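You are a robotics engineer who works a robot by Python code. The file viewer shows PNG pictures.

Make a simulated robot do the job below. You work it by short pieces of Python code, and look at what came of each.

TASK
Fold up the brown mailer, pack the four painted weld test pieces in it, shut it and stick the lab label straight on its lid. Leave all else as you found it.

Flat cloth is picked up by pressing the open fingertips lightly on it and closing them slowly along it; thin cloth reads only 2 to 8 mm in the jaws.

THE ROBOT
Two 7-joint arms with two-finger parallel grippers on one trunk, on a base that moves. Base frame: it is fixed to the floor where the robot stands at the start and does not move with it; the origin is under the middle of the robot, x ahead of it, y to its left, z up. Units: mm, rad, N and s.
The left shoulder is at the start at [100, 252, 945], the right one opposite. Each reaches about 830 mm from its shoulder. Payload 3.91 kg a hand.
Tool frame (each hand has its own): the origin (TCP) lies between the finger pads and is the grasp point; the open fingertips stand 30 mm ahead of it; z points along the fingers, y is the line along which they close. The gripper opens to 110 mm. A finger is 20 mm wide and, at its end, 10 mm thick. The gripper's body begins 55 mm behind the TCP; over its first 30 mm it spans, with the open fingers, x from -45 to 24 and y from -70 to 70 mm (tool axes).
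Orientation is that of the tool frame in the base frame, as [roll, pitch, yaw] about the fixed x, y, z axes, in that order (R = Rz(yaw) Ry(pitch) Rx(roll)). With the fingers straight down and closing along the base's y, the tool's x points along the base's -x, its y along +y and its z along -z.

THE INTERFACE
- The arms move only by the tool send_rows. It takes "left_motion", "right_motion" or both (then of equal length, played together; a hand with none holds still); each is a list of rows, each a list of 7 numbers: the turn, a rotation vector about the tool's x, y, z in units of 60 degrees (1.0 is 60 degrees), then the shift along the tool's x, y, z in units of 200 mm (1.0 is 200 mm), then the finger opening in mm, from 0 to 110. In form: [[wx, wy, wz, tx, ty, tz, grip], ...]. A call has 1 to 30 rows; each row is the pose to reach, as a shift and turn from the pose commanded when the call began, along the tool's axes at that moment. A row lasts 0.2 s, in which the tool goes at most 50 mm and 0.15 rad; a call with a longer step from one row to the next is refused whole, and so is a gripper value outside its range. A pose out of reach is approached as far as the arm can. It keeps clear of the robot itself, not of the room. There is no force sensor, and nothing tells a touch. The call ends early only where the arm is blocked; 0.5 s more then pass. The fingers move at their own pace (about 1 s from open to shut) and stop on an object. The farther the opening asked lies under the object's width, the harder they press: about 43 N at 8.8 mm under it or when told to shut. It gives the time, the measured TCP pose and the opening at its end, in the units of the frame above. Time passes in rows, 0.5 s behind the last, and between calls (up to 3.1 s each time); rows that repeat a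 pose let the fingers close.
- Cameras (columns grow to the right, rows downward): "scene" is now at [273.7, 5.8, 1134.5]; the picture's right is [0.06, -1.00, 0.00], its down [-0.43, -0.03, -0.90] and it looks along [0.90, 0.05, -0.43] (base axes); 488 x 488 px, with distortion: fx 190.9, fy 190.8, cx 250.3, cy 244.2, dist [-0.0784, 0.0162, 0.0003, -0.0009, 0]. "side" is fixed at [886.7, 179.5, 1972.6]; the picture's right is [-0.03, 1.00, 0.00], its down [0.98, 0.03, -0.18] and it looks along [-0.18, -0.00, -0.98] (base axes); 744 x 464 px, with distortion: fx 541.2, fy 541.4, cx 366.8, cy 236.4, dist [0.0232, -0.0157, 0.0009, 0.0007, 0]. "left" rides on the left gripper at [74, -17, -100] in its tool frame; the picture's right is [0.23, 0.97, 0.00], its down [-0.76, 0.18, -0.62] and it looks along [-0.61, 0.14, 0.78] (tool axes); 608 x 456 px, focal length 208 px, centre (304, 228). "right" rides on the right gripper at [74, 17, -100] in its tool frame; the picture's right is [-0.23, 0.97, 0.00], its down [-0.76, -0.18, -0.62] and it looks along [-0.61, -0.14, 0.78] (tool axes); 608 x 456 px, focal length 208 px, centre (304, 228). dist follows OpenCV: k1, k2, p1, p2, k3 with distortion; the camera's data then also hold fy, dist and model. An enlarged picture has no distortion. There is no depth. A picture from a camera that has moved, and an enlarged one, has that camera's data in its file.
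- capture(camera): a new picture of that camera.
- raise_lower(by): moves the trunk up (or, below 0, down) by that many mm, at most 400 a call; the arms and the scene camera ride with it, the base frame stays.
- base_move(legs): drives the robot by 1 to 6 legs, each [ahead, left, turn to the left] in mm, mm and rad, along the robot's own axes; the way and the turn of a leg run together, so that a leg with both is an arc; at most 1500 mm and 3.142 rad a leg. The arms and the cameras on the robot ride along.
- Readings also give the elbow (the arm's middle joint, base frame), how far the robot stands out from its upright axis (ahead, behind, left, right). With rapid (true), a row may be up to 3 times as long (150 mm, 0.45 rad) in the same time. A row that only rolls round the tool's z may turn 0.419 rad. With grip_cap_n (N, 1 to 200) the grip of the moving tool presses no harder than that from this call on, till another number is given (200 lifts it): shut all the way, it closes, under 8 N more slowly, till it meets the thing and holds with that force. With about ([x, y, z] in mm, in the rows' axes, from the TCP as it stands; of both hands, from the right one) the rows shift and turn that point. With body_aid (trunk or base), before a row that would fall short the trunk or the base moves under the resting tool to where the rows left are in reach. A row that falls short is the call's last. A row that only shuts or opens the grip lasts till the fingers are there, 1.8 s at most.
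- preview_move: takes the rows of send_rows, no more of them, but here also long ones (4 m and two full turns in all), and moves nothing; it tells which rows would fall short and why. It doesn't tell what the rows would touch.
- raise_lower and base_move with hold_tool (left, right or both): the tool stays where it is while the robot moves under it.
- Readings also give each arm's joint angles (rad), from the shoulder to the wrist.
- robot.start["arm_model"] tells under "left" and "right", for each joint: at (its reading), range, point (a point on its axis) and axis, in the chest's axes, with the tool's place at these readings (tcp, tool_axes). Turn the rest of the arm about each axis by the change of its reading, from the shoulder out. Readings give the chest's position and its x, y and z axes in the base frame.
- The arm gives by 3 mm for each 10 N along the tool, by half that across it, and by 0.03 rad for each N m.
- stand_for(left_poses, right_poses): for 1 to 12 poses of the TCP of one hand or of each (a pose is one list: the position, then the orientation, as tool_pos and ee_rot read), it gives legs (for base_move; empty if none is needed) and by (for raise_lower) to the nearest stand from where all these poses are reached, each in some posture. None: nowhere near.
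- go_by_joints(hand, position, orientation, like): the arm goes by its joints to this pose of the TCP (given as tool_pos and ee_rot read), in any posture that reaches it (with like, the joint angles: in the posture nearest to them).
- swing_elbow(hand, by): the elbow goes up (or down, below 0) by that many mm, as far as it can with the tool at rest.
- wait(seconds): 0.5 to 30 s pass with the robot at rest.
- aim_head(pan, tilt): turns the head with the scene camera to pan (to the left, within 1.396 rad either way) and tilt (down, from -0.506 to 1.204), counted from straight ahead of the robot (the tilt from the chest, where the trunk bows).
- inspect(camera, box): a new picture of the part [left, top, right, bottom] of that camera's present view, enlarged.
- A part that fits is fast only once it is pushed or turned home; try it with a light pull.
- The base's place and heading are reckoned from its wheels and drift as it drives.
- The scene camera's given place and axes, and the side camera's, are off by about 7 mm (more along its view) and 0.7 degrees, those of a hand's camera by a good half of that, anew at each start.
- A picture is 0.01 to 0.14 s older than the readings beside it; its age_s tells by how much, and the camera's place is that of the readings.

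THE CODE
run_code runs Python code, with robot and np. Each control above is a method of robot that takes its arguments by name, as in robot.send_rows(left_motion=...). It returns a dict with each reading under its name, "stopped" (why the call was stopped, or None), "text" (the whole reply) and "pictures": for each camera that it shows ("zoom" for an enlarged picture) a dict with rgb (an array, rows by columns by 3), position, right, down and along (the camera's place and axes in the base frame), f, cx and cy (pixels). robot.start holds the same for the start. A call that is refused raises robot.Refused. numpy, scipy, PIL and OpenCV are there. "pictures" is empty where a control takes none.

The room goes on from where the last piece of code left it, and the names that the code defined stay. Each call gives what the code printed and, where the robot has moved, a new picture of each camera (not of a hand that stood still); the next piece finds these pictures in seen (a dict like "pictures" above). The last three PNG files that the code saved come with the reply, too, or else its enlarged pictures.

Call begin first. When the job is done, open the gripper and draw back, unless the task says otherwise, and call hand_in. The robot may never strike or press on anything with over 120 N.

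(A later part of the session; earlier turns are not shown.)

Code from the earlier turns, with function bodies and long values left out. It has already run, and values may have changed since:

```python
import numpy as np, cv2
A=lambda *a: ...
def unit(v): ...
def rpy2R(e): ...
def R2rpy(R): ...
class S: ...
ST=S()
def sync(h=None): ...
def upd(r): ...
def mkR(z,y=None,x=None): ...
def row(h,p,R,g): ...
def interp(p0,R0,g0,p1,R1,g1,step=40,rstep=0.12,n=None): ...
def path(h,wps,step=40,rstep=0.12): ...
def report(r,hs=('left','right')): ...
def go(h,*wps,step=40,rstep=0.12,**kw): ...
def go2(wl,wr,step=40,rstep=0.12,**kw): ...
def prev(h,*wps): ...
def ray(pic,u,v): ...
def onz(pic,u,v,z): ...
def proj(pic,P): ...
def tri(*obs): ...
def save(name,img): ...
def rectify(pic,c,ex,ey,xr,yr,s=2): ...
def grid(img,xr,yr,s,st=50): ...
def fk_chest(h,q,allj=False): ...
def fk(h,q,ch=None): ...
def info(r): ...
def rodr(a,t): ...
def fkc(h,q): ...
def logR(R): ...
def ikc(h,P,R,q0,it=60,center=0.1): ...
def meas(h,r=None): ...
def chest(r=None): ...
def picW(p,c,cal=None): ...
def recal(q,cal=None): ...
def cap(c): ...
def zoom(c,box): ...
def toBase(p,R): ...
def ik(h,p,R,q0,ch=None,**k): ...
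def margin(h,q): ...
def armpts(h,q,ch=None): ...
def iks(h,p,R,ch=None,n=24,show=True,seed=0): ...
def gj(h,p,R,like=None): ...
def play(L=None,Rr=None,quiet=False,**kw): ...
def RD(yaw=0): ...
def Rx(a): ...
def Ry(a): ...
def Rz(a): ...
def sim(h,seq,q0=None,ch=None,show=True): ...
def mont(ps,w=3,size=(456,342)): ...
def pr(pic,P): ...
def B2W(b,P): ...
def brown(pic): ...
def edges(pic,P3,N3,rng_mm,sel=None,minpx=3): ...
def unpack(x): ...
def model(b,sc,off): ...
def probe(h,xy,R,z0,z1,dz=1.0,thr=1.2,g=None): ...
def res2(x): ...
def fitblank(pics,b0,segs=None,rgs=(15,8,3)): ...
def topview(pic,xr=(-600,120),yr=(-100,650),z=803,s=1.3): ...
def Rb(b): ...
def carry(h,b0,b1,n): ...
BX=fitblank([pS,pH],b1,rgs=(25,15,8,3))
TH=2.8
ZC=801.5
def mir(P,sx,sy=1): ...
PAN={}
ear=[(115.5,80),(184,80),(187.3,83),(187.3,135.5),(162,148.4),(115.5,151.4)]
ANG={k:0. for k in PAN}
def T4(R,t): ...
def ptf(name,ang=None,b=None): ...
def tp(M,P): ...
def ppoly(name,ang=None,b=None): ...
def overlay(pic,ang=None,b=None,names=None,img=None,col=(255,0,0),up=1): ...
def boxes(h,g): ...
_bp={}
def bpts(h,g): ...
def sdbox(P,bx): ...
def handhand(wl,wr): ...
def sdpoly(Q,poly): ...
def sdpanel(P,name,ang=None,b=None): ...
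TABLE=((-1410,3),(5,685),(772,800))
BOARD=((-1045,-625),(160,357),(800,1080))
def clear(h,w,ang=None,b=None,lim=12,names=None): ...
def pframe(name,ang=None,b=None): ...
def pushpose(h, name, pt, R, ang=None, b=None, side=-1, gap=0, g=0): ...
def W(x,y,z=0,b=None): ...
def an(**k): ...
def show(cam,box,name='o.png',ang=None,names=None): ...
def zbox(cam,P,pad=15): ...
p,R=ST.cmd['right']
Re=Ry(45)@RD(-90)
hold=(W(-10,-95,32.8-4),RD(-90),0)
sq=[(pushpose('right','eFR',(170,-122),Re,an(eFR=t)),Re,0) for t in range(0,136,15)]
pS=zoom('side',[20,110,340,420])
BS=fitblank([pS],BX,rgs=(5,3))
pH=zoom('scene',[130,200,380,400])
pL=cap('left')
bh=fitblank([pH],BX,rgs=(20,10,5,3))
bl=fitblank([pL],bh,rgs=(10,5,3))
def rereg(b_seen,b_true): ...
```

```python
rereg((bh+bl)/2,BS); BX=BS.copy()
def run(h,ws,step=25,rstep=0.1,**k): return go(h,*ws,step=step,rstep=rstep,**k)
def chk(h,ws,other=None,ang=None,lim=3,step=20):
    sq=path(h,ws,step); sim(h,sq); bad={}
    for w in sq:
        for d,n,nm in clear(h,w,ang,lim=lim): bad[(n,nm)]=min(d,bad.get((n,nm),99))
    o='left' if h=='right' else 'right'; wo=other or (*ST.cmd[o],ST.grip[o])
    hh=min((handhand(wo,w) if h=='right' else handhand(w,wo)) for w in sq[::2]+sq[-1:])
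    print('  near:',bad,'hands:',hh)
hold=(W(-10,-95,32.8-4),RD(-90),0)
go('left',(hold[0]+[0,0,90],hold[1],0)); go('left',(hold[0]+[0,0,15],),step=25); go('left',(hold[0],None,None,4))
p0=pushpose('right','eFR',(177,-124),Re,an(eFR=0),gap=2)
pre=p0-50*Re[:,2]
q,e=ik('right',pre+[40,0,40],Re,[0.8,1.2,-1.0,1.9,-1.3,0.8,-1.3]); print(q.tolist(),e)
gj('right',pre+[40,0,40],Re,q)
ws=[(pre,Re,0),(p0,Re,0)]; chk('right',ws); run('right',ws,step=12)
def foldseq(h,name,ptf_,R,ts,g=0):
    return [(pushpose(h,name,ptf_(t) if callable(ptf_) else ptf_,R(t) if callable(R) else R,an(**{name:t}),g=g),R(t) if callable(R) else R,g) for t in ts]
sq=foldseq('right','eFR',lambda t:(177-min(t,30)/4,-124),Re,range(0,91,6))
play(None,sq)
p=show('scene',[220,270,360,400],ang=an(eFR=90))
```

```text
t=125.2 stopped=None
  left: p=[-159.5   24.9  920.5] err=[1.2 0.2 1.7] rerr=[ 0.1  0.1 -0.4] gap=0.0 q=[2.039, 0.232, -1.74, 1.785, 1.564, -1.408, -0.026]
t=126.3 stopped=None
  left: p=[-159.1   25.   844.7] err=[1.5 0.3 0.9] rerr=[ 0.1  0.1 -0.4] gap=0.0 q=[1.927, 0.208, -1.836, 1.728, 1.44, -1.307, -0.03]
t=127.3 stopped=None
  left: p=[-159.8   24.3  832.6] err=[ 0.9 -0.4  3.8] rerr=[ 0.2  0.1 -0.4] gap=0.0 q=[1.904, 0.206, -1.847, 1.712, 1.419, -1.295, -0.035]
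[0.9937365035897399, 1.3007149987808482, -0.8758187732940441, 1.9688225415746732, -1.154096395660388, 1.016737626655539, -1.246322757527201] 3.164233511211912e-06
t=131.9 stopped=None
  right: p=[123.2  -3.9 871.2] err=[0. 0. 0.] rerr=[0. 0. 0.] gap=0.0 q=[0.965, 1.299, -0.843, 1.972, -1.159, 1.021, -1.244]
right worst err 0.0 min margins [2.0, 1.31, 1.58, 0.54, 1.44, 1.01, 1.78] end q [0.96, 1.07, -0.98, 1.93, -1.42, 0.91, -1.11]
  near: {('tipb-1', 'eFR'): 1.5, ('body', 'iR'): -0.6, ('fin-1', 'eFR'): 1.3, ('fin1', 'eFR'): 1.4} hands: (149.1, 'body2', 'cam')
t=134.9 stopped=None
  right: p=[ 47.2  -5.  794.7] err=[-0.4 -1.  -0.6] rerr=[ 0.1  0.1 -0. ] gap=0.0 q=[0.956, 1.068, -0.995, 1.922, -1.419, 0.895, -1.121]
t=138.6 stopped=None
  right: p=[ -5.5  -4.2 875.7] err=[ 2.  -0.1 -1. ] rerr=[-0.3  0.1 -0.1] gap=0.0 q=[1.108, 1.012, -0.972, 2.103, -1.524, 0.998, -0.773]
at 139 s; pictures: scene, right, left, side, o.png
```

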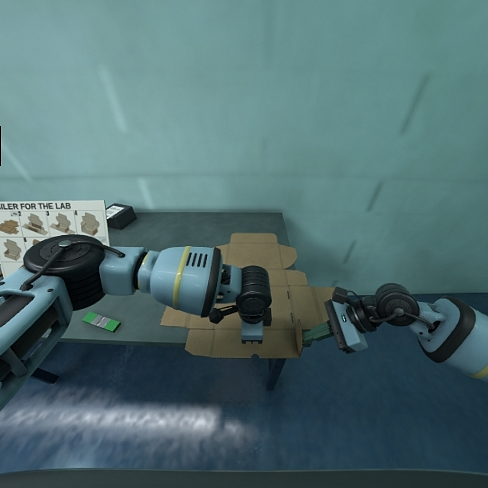

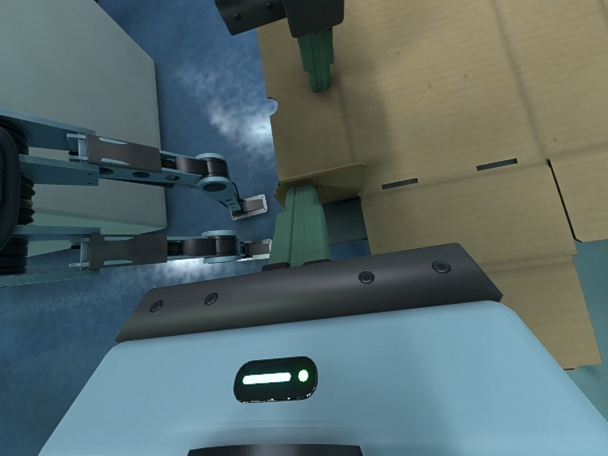

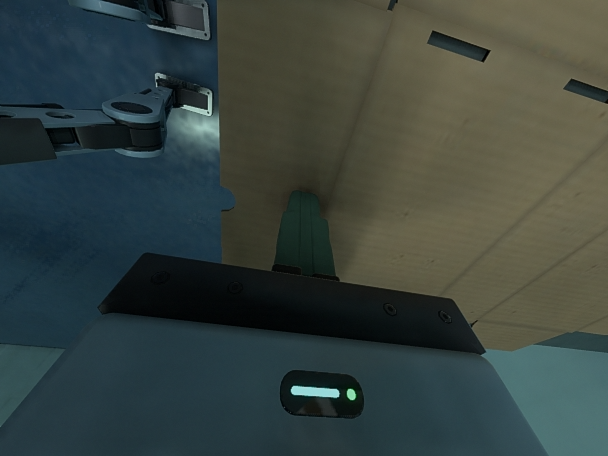

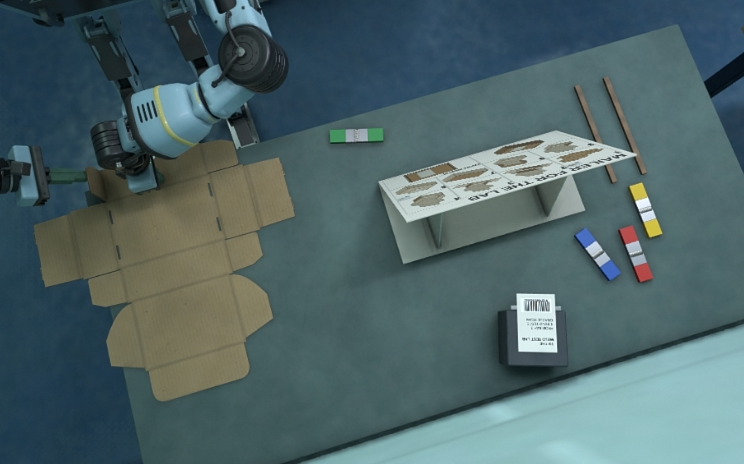

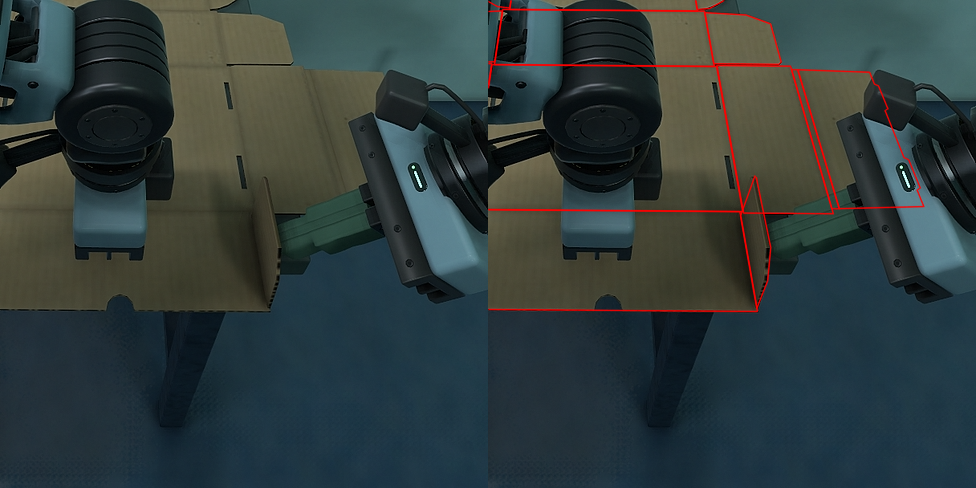

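```python
COLS=[(255,0,0),(255,255,0),(0,255,0),(0,255,255),(255,0,255),(255,128,0),(255,255,255)]
def fan(pic,name,ts,kids=(),up=2,base=None):
    im=cv2.resize(pic['rgb'],None,fx=up,fy=up,interpolation=cv2.INTER_CUBIC)
    for i,t in enumerate(ts):
        a=dict(base or ANG); a[name]=t
        for n in (name,*kids):
            P=ppoly(n,a); uv=(pr(pic,P)+0.5)*up-0.5
            for u in uv:
                if np.isfinite(u).all(): cv2.circle(im,(int(u[0]),int(u[1])),2,COLS[i%7],-1)
        cv2.putText(im,str(t),(5+45*i,18),0,0.55,COLS[i%7],2)
    return im
def angle_from(pic,name,pt,uv,base=None):
    best=[]
    for t in np.arange(-30,190,0.5):
        a=dict(base or ANG); a[name]=t; best.append((np.linalg.norm(pr(pic,tp(ptf(name,a),pt))[0]-A(uv)),t))
    e,t=min(best); return t,round(float(e),1)
play(None,foldseq('right','eFR',(170,-124),Re,range(84,29,-9)))
p1=zoom('scene',[270,290,350,370]); upd(robot.wait(seconds=10)); p2=zoom('scene',[270,290,350,370])
save('o.png',np.hstack([fan(p1,'eFR',[40,50,60,70,80,90],up=1),fan(p2,'eFR',[40,50,60,70,80,90],up=1)]))
```

```text
t=140.4 stopped=None
  right: p=[ 42.4  -4.2 835. ] err=[ 1.1 -0.1 -1. ] rerr=[-0.3  0.1 -0.1] gap=0.0 q=[1.0, 1.094, -0.949, 2.004, -1.417, 0.953, -1.018]
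at 150 s; pictures: scene, right, side, o.png
```

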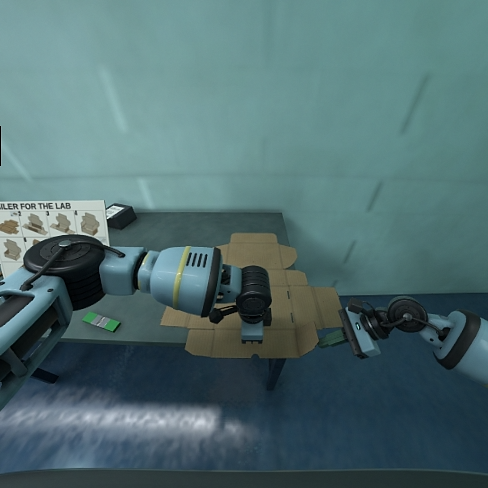

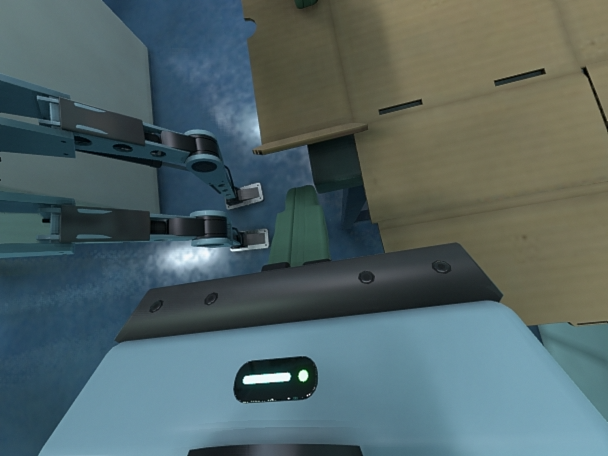

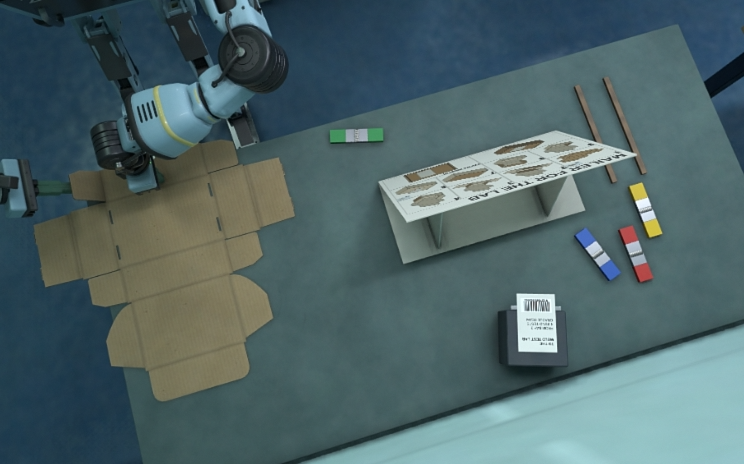

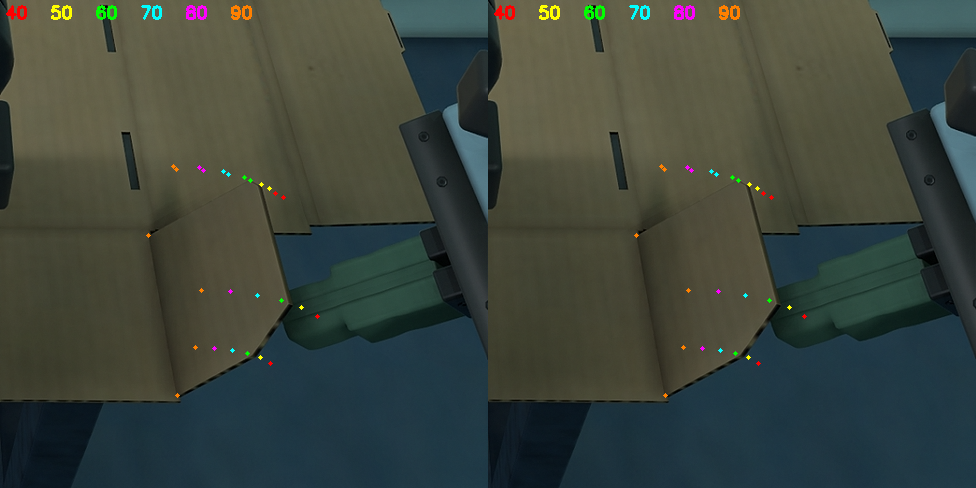

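```python
play(None,foldseq('right','eFR',(170,-124),Re,list(range(38,129,6))+[128]))
p1=zoom('scene',[255,290,335,370])
play(None,foldseq('right','eFR',(170,-124),Re,range(120,55,-8)))
p2=zoom('scene',[255,290,335,370])
save('o.png',np.hstack([fan(p1,'eFR',[110,120,130,140],up=1),fan(p2,'eFR',[70,80,90,100,110],up=1)]))
```

```text
t=154.0 stopped=None
  right: p=[-44.8  -3.4 867. ] err=[ 0.9  0.8 -0.1] rerr=[-0.3  0.   0. ] gap=0.0 q=[1.136, 0.909, -1.026, 2.098, -1.637, 0.993, -0.663]
t=156.3 stopped=None
  right: p=[ 23.1  -3.3 861. ] err=[-1.2  0.8 -1.7] rerr=[-0.3  0.1 -0. ] gap=0.0 q=[1.061, 1.077, -0.953, 2.066, -1.45, 0.977, -0.901]
at 156 s; pictures: scene, right, side, o.png
```

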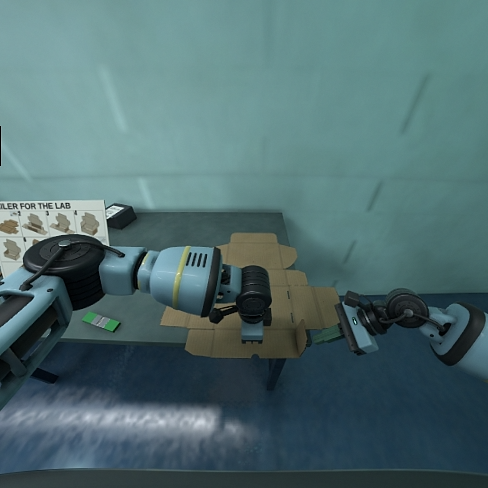

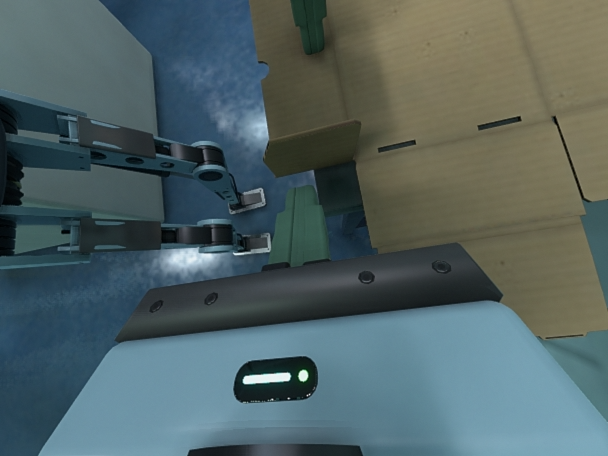

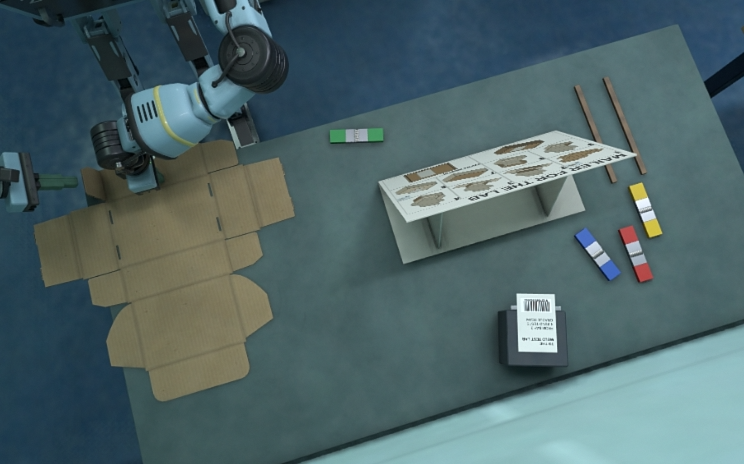

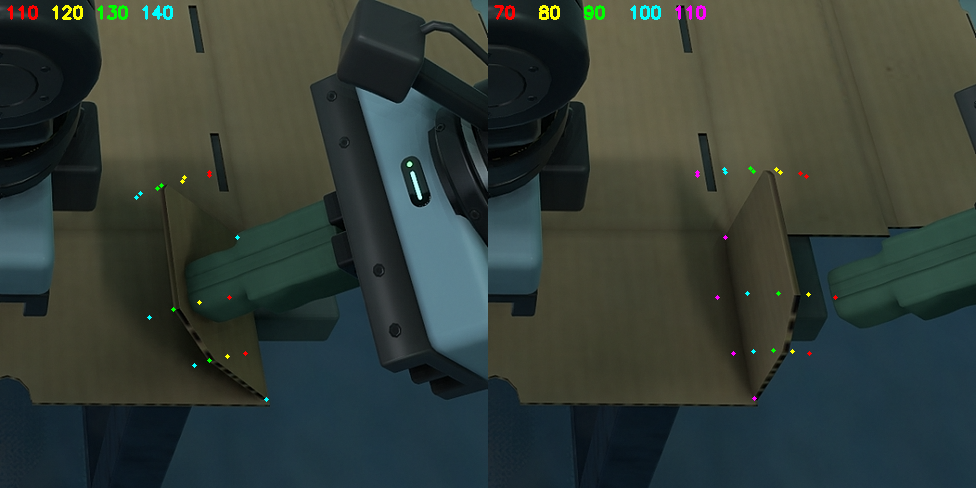

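```python
ANG['eFR']=84
go('right',(ST.cmd['right'][0]+[20,0,70],))
hp=ST.cmd['left'][0]
go('left',(hp+[0,0,15],None,None,2),(W(-70,-95,45),None,None,3),(W(-70,-95,29),None,None,4))
Rv=RD(-90)
pin=pushpose('right','eFR',(172,-120),Rv,an(eFR=84),side=1,gap=5)
ws=[(pin+[30,0,70],Rv,0),(pin+[0,0,40],Rv,0),(pin,Rv,0)]; chk('right',ws)
sq=[(pushpose('right','eFR',(174,-122),Rv,an(eFR=t),side=1),Rv,0) for t in list(range(84,-11,-6))+[-12]]
for t,w in zip(range(84,-17,-6),sq): print(t,w[0],clear('right',w,an(eFR=t),lim=5))
```

```text
t=157.1 stopped=None
  right: p=[ 44.5  -3.5 932.2] err=[ 0.2  0.6 -0.5] rerr=[-0.3 -0.   0.1] gap=0.0 q=[1.147, 1.169, -0.855, 2.138, -1.316, 1.08, -0.85]
t=159.2 stopped=None
  left: p=[-219.8   26.4  832.5] err=[0.9 1.8 3.5] rerr=[ 0.1  0.1 -0.3] gap=0.0 q=[1.92, 0.379, -1.869, 1.84, 1.393, -1.278, -0.077]
right worst err 0.0 min margins [1.07, 1.01, 0.91, 0.3, 1.11, 0.3, 2.3] end q [1.87, 0.61, -1.66, 2.09, -1.75, 1.48, -0.08]
  near: {} hands: (19.2, 'wrist', 'cam')
84 [-39.3  -2.1 890.8] [(0.0, 'tipb-1', 'eFR')]
78 [-31.9  -2.1 890.6] [(0.0, 'tipb-1', 'eFR')]
72 [-24.7  -2.1 889.6] [(0.0, 'tip-1', 'eFR')]
66 [-18.5  -2.1 888.1] [(0.0, 'tip-1', 'eFR')]
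60 [-12.4  -2.1 885.9] [(0.0, 'tip-1', 'eFR')]
54 [ -6.5  -2.1 883. ] [(0.0, 'tip-1', 'eFR')]
48 [ -0.9  -2.1 879.4] [(0.0, 'tip-1', 'eFR')]
42 [  4.3  -2.1 875.2] [(0.0, 'tip-1', 'eFR')]
36 [  8.9  -2.1 870.4] [(0.0, 'tip-1', 'eFR')]
30 [ 13.1  -2.1 865. ] [(0.0, 'tip-1', 'eFR')]
24 [ 16.6  -2.1 859.2] [(0.0, 'tip-1', 'eFR')]
18 [ 19.4  -2.  853. ] [(0.0, 'tip-1', 'eFR')]
12 [ 21.5  -2.  846.5] [(0.0, 'tip-1', 'eFR')]
6 [ 22.8  -2.  839.7] [(0.0, 'tip-1', 'eFR')]
0 [ 23.4  -2.  832.9] [(-0.0, 'tip-1', 'eFR')]
-6 [ 23.3  -2.  827.5] [(0.0, 'tip-1', 'eFR')]
-12 [ 22.7  -2.  822.1] [(-0.0, 'tip-1', 'eFR')]
at 159 s; pictures: scene, right, left, side
```

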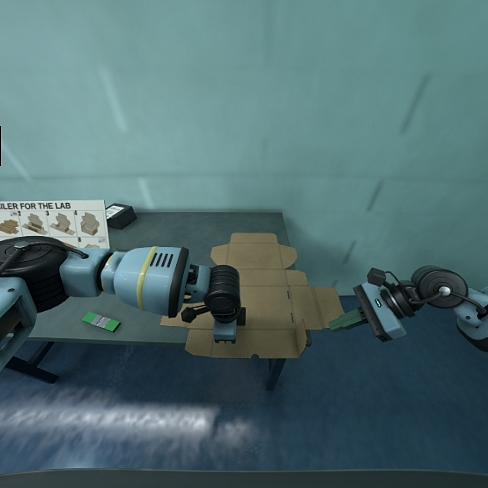

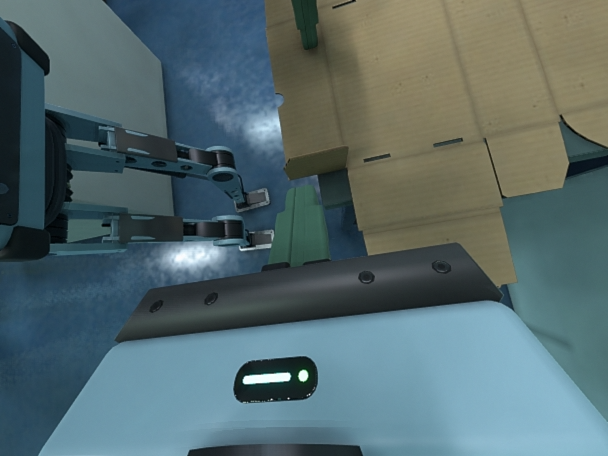

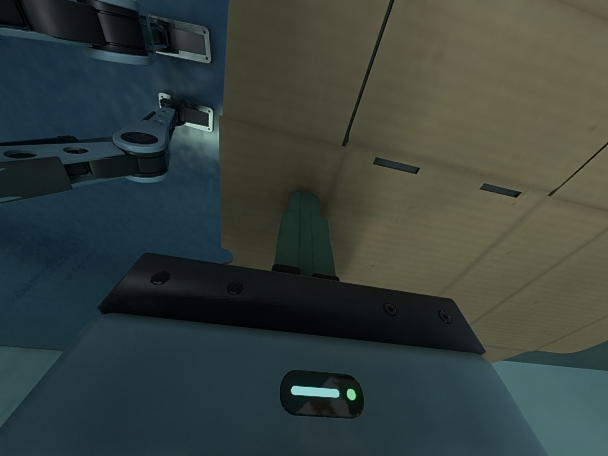

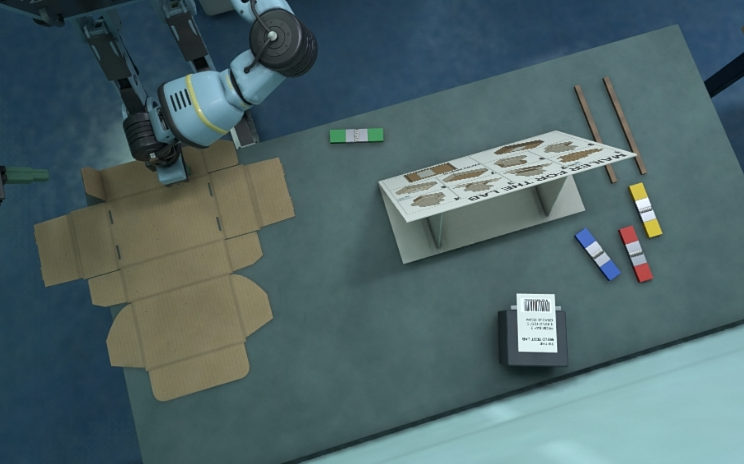

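```python
run('right',ws)
sq=[(pushpose('right','eFR',(174,-122),Rv,an(eFR=t),side=1),Rv,0) for t in list(range(84,1,-6))+[1.5,1.5]]
play(None,sq)
go('right',(W(185,-122,70),),(W(220,-122,110),),step=15)
p2=zoom('scene',[270,290,350,370])
save('o.png',fan(p2,'eFR',[0,10,20,30,40],up=1))
```

```text
t=162.1 stopped=None
  right: p=[-44.5   0.8 889.6] err=[-0.1  0.9  0.3] rerr=[ 0.  -0.2  0.2] gap=0.0 q=[1.653, 0.602, -1.415, 2.077, -1.85, 1.67, -0.134]
t=165.4 stopped=None
  right: p=[ 23.   -3.3 835.2] err=[-0.3 -1.3  0.6] rerr=[ 0.  -0.2  0.2] gap=0.0 q=[1.541, 0.801, -1.456, 2.105, -1.962, 1.546, -0.283]
t=167.2 stopped=None
  right: p=[ 68.8  -1.4 909.1] err=[-0.6  0.5 -0.9] rerr=[ 0.  -0.1  0.3] gap=0.0 q=[1.667, 0.956, -1.363, 2.197, -1.772, 1.627, -0.36]
at 167 s; pictures: scene, right, side, o.png
```

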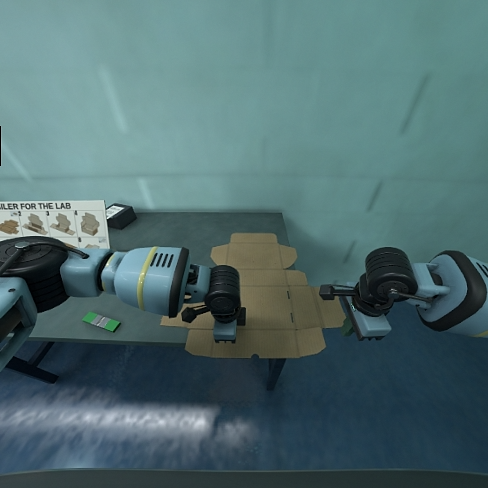

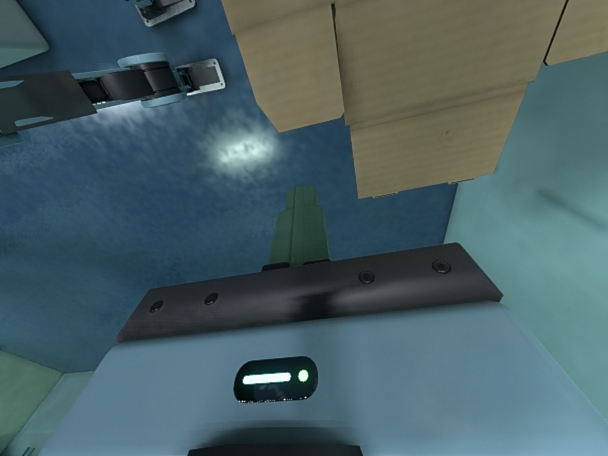

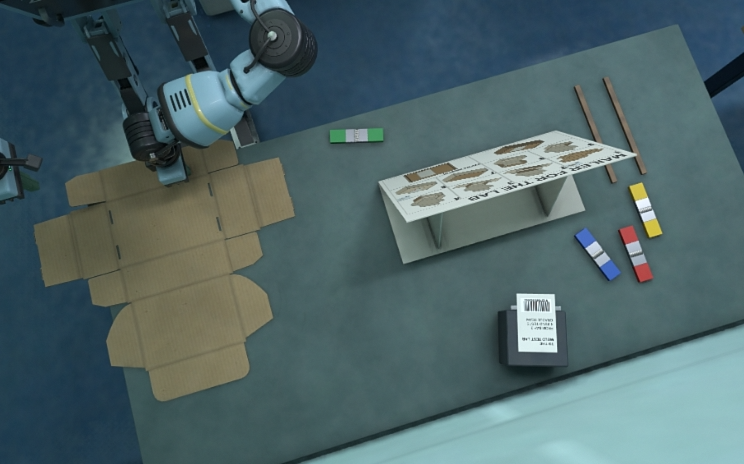

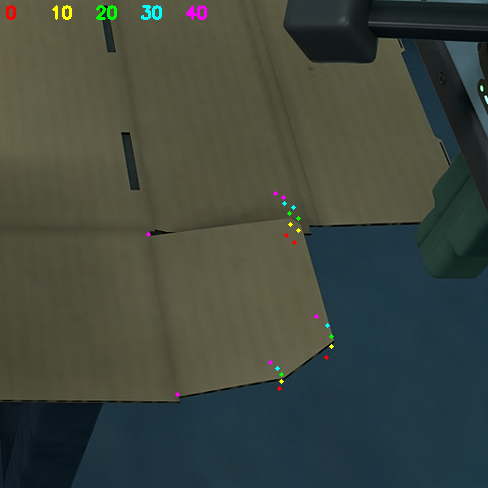

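```python
ANG['eFR']=14
zt=A(-np.cos(np.radians(45)),np.sin(np.radians(45)),0); Rp=mkR(zt,y=[0,0,-1])
tcp=W(167,-122,1.5)-30*zt; pre=tcp-60*zt+[0,0,6]
q,e=ik('right',pre+[60,0,120],Rp,[0.3,0.9,-0.4,1.7,-0.2,0.9,-0.8]); print(q.tolist(),e)
gj('right',pre+[60,0,120],Rp,q)
ws=[(pre+[0,0,60],Rp,50),(pre,Rp,50),(tcp+[0,0,6],Rp,50)]; chk('right',ws); run('right',ws,step=15)
go('right',(tcp,Rp,20,4),(tcp,Rp,0,5),grip_cap_n=25)
hp=ST.cmd['left'][0]; go('left',(hp+[0,0,20],None,None,2))
b1=BX+[65,0,0,0]; play(None,carry('right',BX,b1,10)); ANG['eFR']=0
pH=zoom('scene',[170,220,400,400]); pS=zoom('side',[0,110,320,420]); BX=fitblank([pH,pS],b1,rgs=(8,4,3))
```

```text
[-0.577746367916528, 1.0414142887023088, 0.33238638659185965, 2.272203612399682, 0.07118480497416102, 0.45089297666777883, -0.8469070973491172] 9.453137331751455e-05
t=172.6 stopped=None
  right: p=[139.3 -65.4 927.8] err=[0. 0. 0.] rerr=[0. 0. 0.] gap=0.0 q=[-0.567, 1.025, 0.337, 2.274, 0.024, 0.452, -0.803]
right worst err 0.0 min margins [0.66, 1.17, 2.19, 0.25, 2.7, 1.53, 2.03] end q [0.06, 0.77, -0.38, 1.98, -0.17, 0.35, -0.93]
  near: {} hands: (191.6, 'body', 'tip-1')
t=175.8 stopped=None
  right: p=[ 38.7 -24.  807.7] err=[ 1.1 -0.7  0.2] rerr=[ 0.3  0.  -0.1] gap=50.2 q=[0.047, 0.766, -0.368, 1.979, -0.187, 0.354, -0.915]
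t=178.7 stopped=None
  right: p=[ 38.2 -23.8 801.1] err=[ 0.7 -0.5 -0.4] rerr=[ 0.   0.2 -0. ] gap=2.0 q=[0.056, 0.757, -0.375, 1.957, -0.19, 0.368, -0.915]
t=179.9 stopped=None
  left: p=[-220.1   26.2  849.2] err=[0.5 1.6 0.2] rerr=[ 0.1  0.1 -0.3] gap=0.0 q=[1.943, 0.389, -1.848, 1.864, 1.419, -1.302, -0.073]
t=182.3 stopped=None
  right: p=[102.5 -23.3 801.7] err=[-0.  -0.1  0.2] rerr=[0.  0.1 0.2] gap=2.0 q=[-0.01, 0.867, -0.267, 1.887, -0.101, 0.518, -0.901]
blank [-87.1 119.3   0.3 803. ] n [150, 172] med 0.29
at 182 s; pictures: scene, right, left, side, 178_zoom.png, 179_zoom.png
```

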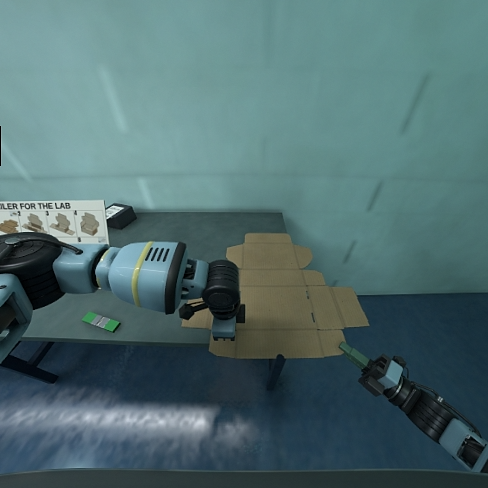

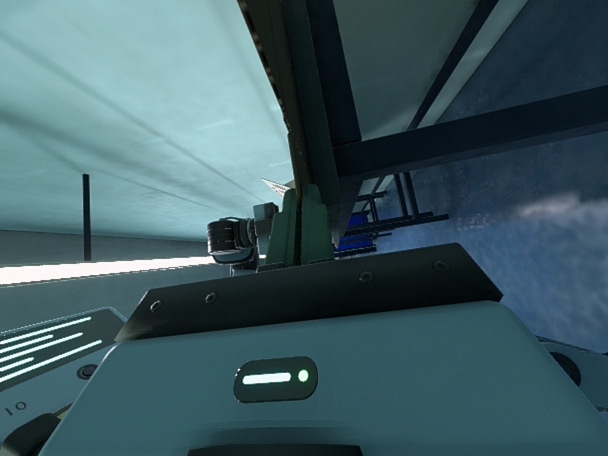

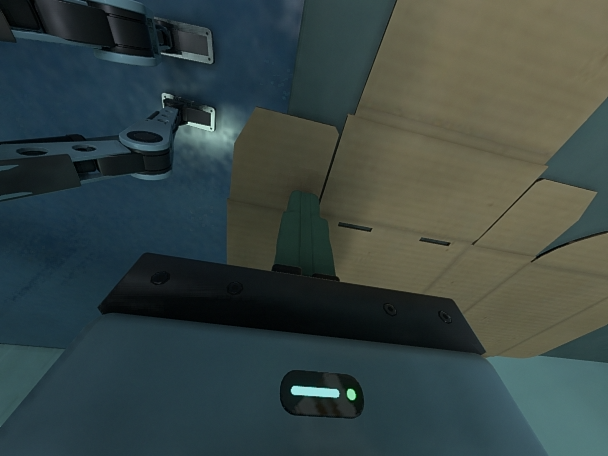

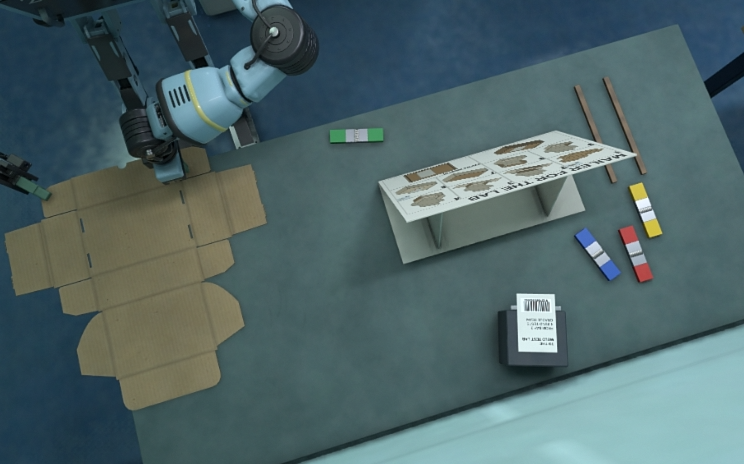

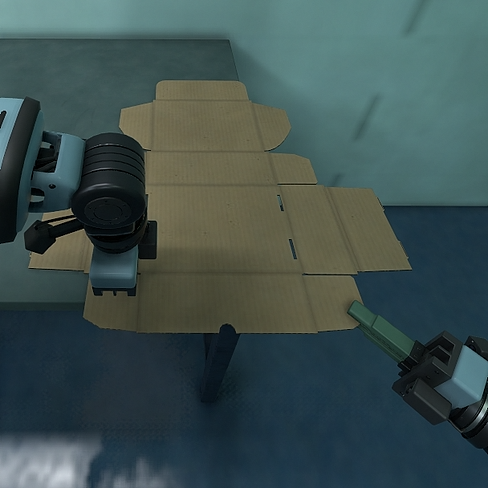

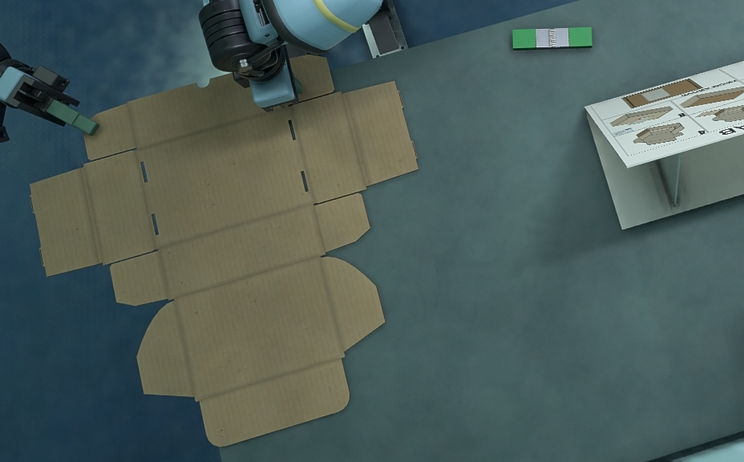

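```python
go('left',(W(0,-95,48),),step=25); go('left',(W(0,-95,29),None,None,4))
def ride(h,name,ts,t0=None):
    p,R=ST.cmd[h]; M0=ptf(name,an(**{name:ANG[name] if t0 is None else t0})); L=np.linalg.inv(M0)@T4(R,p); out=[]
    for t in ts:
        M=ptf(name,an(**{name:t}))@L; out.append((M[:3,3],M[:3,:3],ST.grip[h]))
    return out
play(None,ride('right','eFR',[-3,-6,-9,-12,-13.5,-13.5,-9,-4,0]))
go('right',(None,None,30,4))
p,R=ST.cmd['right']; go('right',(p-50*R[:,2],),step=15)
p2=zoom('scene',[290,290,370,370]); p3=zoom('right',[200,0,400,200])
save('o.png',np.hstack([fan(p2,'eFR',[-10,0,10],up=1)[:456],fan(p3,'eFR',[-10,0,10],up=1)[:456]]))
```

```text
t=184.0 stopped=None
  left: p=[-89.2  23.7 850. ] err=[-2.6 -0.6  2. ] rerr=[ 0.1  0.2 -0.3] gap=0.0 q=[1.902, 0.003, -1.798, 1.534, 1.47, -1.344, -0.023]
t=185.0 stopped=None
  left: p=[-85.6  24.6 832.6] err=[0.9 0.3 3.6] rerr=[ 0.3  0.1 -0.4] gap=0.0 q=[1.871, -0.009, -1.813, 1.504, 1.443, -1.325, -0.033]
t=187.3 stopped=None
  right: p=[102.2 -23.6 801.5] err=[-0.4 -0.4  0. ] rerr=[ 0.1  0.1 -0.1] gap=2.0 q=[-0.016, 0.859, -0.258, 1.89, -0.11, 0.515, -0.897]
t=188.8 stopped=None
  right: p=[101.9 -23.6 800.8] err=[-0.6 -0.3 -0.7] rerr=[ 0.1  0.1 -0.1] gap=30.1 q=[-0.017, 0.859, -0.258, 1.892, -0.11, 0.513, -0.897]
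t=190.0 stopped=None
  right: p=[139.2 -58.1 801.7] err=[1.2 0.5 0.2] rerr=[ 0.1  0.1 -0.1] gap=30.1 q=[-0.197, 0.895, -0.12, 1.892, -0.072, 0.632, -0.927]
at 190 s; pictures: scene, right, left, side, o.png
```

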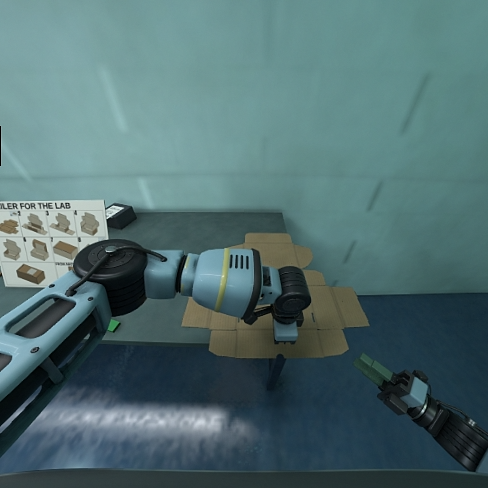

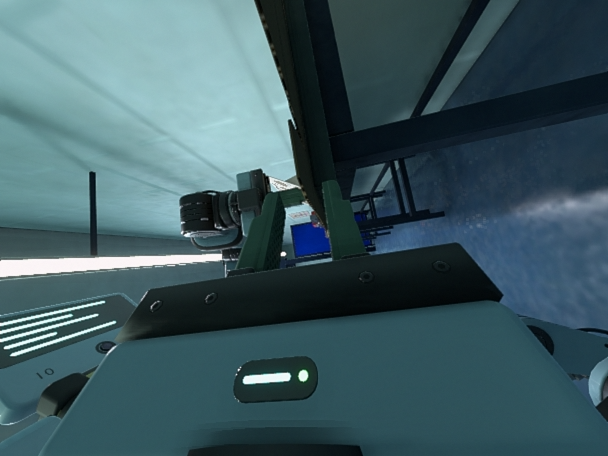

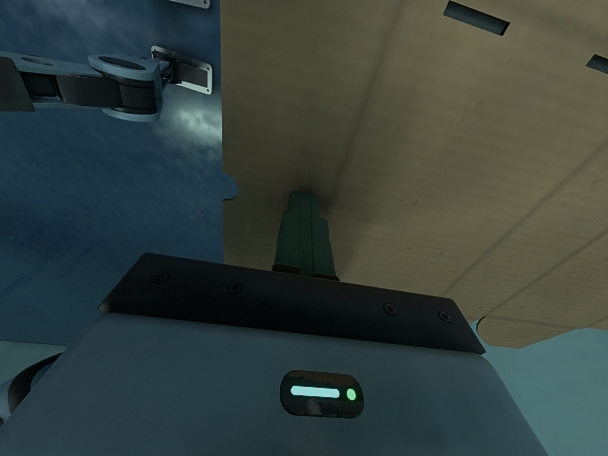

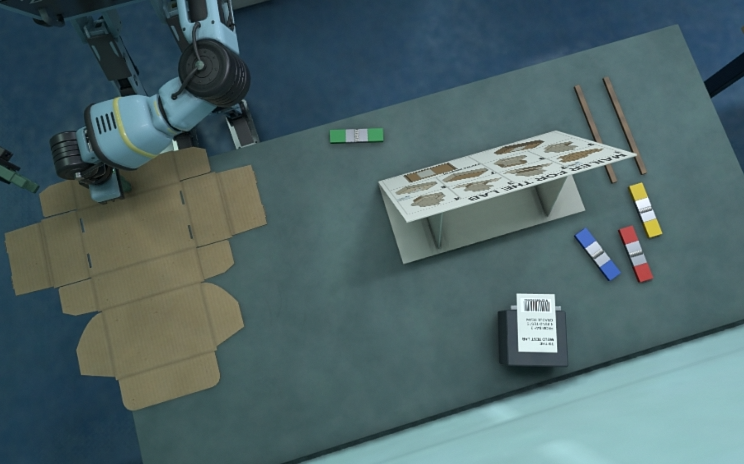

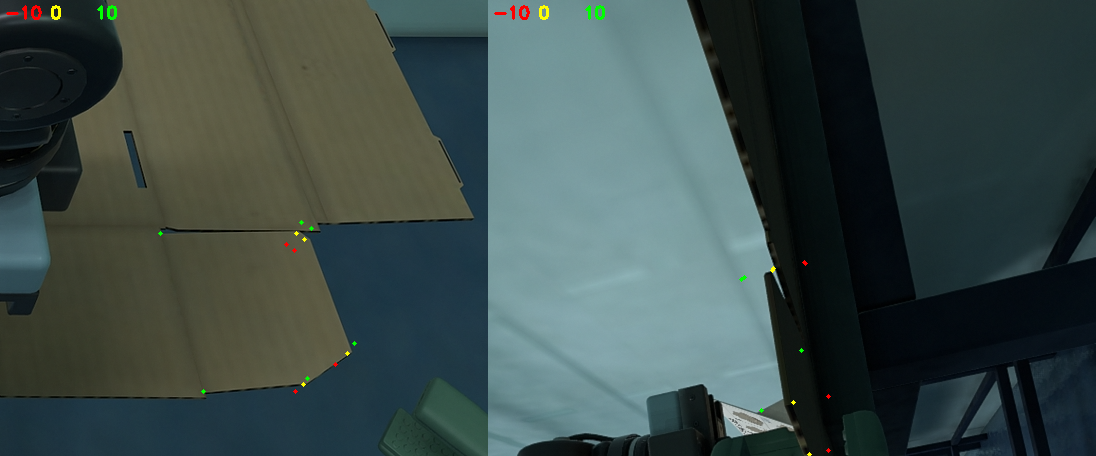

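```python
ANG['eFR']=1.5
p,R=ST.cmd['right']; go('right',(p+[20,0,130],None,0))
go('left',(W(0,-95,60),),step=15)
hold=(W(0,12,27),RD(180),90)
ws=[(W(0,-40,75),RD(-135),90),(W(0,12,55),RD(180),90)]; chk('left',ws); run('left',ws)
go('left',(hold[0],None,None,5))
Rf=Rx(45)@RD(0)
ptF=lambda t:(32,-142+min(t,30)/6)
sq=foldseq('right','F',ptF,Rf,range(0,139,6))
for t,w in list(zip(range(0,139,6),sq))[::3]+[(138,sq[-1])]: print(t,w[0],clear('right',w,an(F=t),lim=8),handhand(hold,w),clear('left',hold,an(F=t),lim=15,names=['F']))
qs=iks('right',sq[0][0],Rf,n=12)
for q in qs[:3]: sim('right',sq,q)
```

```text
t=191.4 stopped=None
  right: p=[160.3 -57.4 931.7] err=[2.3 1.2 0.2] rerr=[-0.2 -0.  -0.1] gap=0.2 q=[-0.609, 1.063, 0.401, 2.229, 0.079, 0.497, -0.799]
t=192.4 stopped=None
  left: p=[-84.2  23.8 861.1] err=[ 2.4 -0.5  1.1] rerr=[ 0.1  0.1 -0.3] gap=0.0 q=[1.918, -0.002, -1.789, 1.532, 1.487, -1.353, -0.024]
left worst err 0.0 min margins [1.06, 0.31, 0.79, 1.0, 1.37, 0.59, 1.01] end q [1.84, -0.1, -1.67, 1.04, 1.47, -1.41, -1.99]
  near: {} hands: (180.4, 'body', 'tip-1')
t=196.0 stopped=None
  left: p=[-86.7 130.9 855.2] err=[ 0.5 -0.4  0.2] rerr=[-0.2  0.3 -0.1] gap=90.1 q=[1.883, -0.105, -1.752, 1.035, 1.552, -1.368, -1.991]
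t=197.3 stopped=None
  left: p=[-87.8 130.9 832. ] err=[-0.5 -0.3  5. ] rerr=[-0.1  0.   0.1] gap=89.9 q=[1.862, -0.119, -1.789, 1.002, 1.553, -1.323, -2.002]
0 [-54.3 -43.8 795.5] [(-0.0, 'fin-1', 'F'), (-0.0, 'fin1', 'F'), (1.7, 'tipb-1', 'F')] (138.0, 'body', 'body') [(-3.0, 'tip-1', 'table')]
18 [-54.3 -43.9 822.8] [(0.0, 'tipb1', 'F'), (2.1, 'fin-1', 'F'), (2.1, 'fin1', 'F')] (127.5, 'body', 'tipb1') [(-3.0, 'tip-1', 'table')]
36 [-54.4 -35.4 847. ] [(0.0, 'tipb-1', 'F'), (5.4, 'fin-1', 'F'), (5.4, 'fin1', 'F')] (108.4, 'body', 'tip1') [(-3.0, 'tip-1', 'table')]
54 [-54.4 -21.7 865.9] [(0.0, 'tipb-1', 'F')] (88.0, 'body', 'tip-1') [(-3.0, 'tip-1', 'table')]
72 [-54.5  -4.3 877.9] [(-0.0, 'tip1', 'F')] (67.5, 'body', 'tip1') [(-3.0, 'tip-1', 'table')]
90 [-54.7  15.3 883.2] [(0.0, 'tip1', 'F')] (47.2, 'body', 'tip1') [(-3.0, 'tip-1', 'table')]
108 [-54.8  36.  881.7] [(0.0, 'tip1', 'F')] (29.2, 'body', 'tip1') [(-3.0, 'tip-1', 'table')]
126 [-54.9  55.2 873.2] [(0.0, 'tip-1', 'F')] (18.2, 'body', 'tipb-1') [(-3.0, 'tip-1', 'table')]
138 [-55.   65.5 864.5] [(0.0, 'tip-1', 'F')] (17.0, 'body', 'fin1') [(-3.0, 'tip-1', 'table')]
   right [0.63, 0.51, -1.13, 2.32, -0.33, -1.62, 1.15] marg 0.20 elbow [ 231. -271.  858.]
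   right [1.47, 0.53, -1.97, 2.32, 0.04, -1.74, 1.92] marg 0.20 elbow [235. -90. 989.]
   right [0.09, 0.04, -0.58, 2.32, -0.53, -1.29, 0.46] marg 0.20 elbow [  86. -434.  831.]
   right [0.4, 0.38, -0.89, 2.32, 2.71, 1.52, -2.24] marg 0.15 elbow [ 193. -336.  834.]
   right [1.89, 0.27, -2.38, 2.32, -2.86, 1.66, -0.73] marg 0.00 elbow [ 158.  -21. 1090.]
right worst err 0.0 min margins [1.72, 0.56, 1.46, 0.09, 2.52, 0.25, 1.87] end q [0.64, 0.17, -0.64, 2.19, -0.22, -1.62, 0.61]
right worst err 0.0 min margins [1.49, 0.95, 0.64, 0.09, 2.59, 0.17, 1.12] end q [1.47, 0.6, -1.54, 2.19, 0.26, -1.6, 1.55]
right worst err 0.0 min margins [1.25, 0.43, 1.92, 0.09, 2.34, 0.33, 2.48] end q [0.59, 0.09, -0.58, 2.19, -0.27, -1.6, 0.52]
at 197 s; pictures: scene, right, left, side
```

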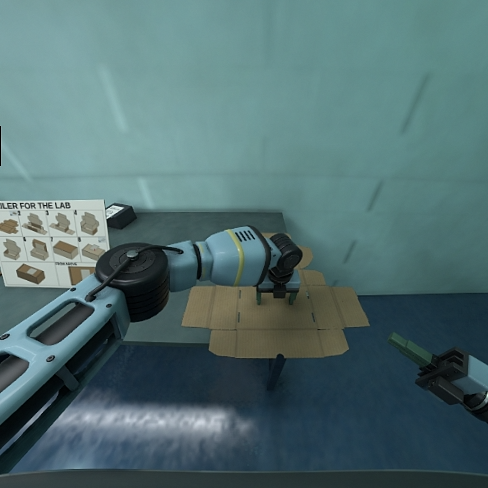

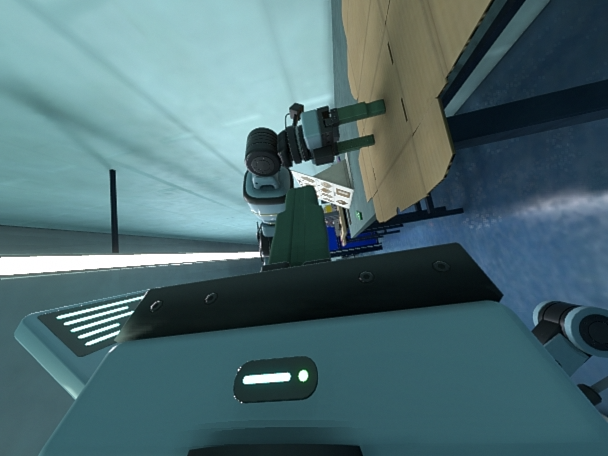

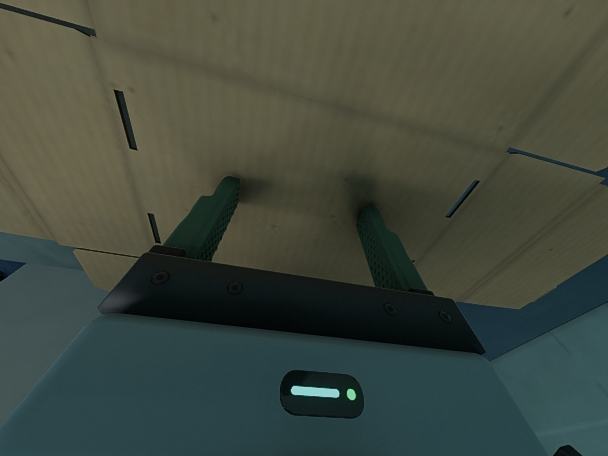

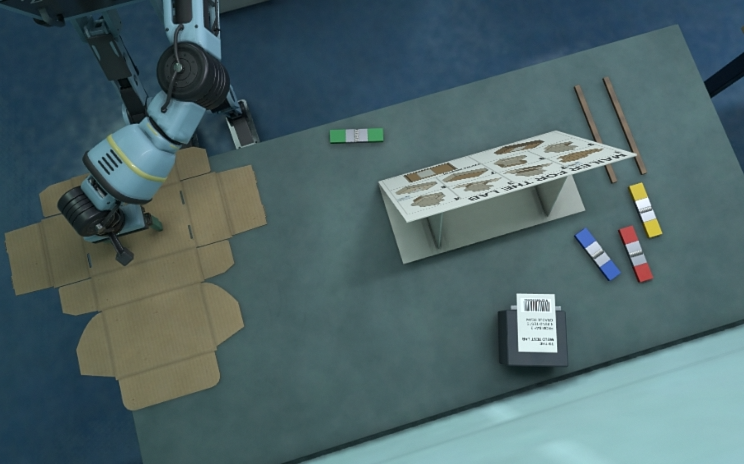

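```python
Rf=Rz(25)@Rx(47)@RD(0)
ptF=lambda t:(55,-141+min(t,30)/6)
sq=foldseq('right','F',ptF,Rf,range(0,139,6))
for t,w in list(zip(range(0,139,6),sq))[::6]+[(138,sq[-1])]: print(t,w[0],clear('right',w,an(F=t),lim=8),handhand(hold,w))
p0=pushpose('right','F',ptF(0),Rf,an(F=0),gap=3); pre=p0-55*Rf[:,2]
q,e=ik('right',pre+[50,-10,10],Rf,[0.7,0.7,-1.1,2.2,-0.3,-1.3,1.15]); print(q.tolist(),e); sim('right',sq,q)
gj('right',pre+[50,-10,10],Rf,q)
ws=[(pre,Rf,0),(p0,Rf,0)]; chk('right',ws); run('right',ws,step=12)
```

```text
0 [-22.1 -41.3 786.9] [(0.1, 'fin-1', 'F'), (4.9, 'fin1', 'F')] (124.7, 'body', 'body')
36 [-22.1 -36.  841.8] [(0.0, 'fin-1', 'F'), (1.6, 'tipb-1', 'F'), (5.7, 'fin1', 'F')] (109.0, 'body', 'tip-1')
72 [-22.3  -5.7 875.1] [(-0.0, 'tip-1', 'F'), (7.8, 'fin-1', 'F')] (67.3, 'body', 'tip-1')
108 [-22.5  34.1 881. ] [(-0.0, 'tip-1', 'F')] (28.9, 'body', 'tip-1')
138 [-22.7  64.  865.6] [(-0.0, 'tip-1', 'F')] (13.6, 'body', 'fin-1')
[0.5692446268156236, 1.2155002943158169, -1.0713730583857193, 2.51327, -0.12552585747823122, -1.0098030251938979, 1.1190182360053818] 65.74320257954692
right worst err 0.0 min margins [1.81, 1.19, 1.47, 0.01, 2.52, 0.7, 2.04] end q [1.0, 0.79, -0.99, 2.27, 0.34, -1.19, 0.81]
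Traceback (most recent call last):
  File "code37", line 7, in <module>
    gj('right',pre+[50,-10,10],Rf,q)
    ~~^^^^^^^^^^^^^^^^^^^^^^^^^^^^^^
  File "code14", line 40, in gj
    r=upd(robot.go_by_joints(hand=h,position=pos,orientation=rpy,**kw)); sync(h); report(r,(h,));
          ~~~~~~~~~~~~~~~~~~^^^^^^^^^^^^^^^^^^^^^^^^^^^^^^^^^^^^^^^^^^
Refused: it found no way there; nothing moved
at 197 s; pictures: scene, side
```

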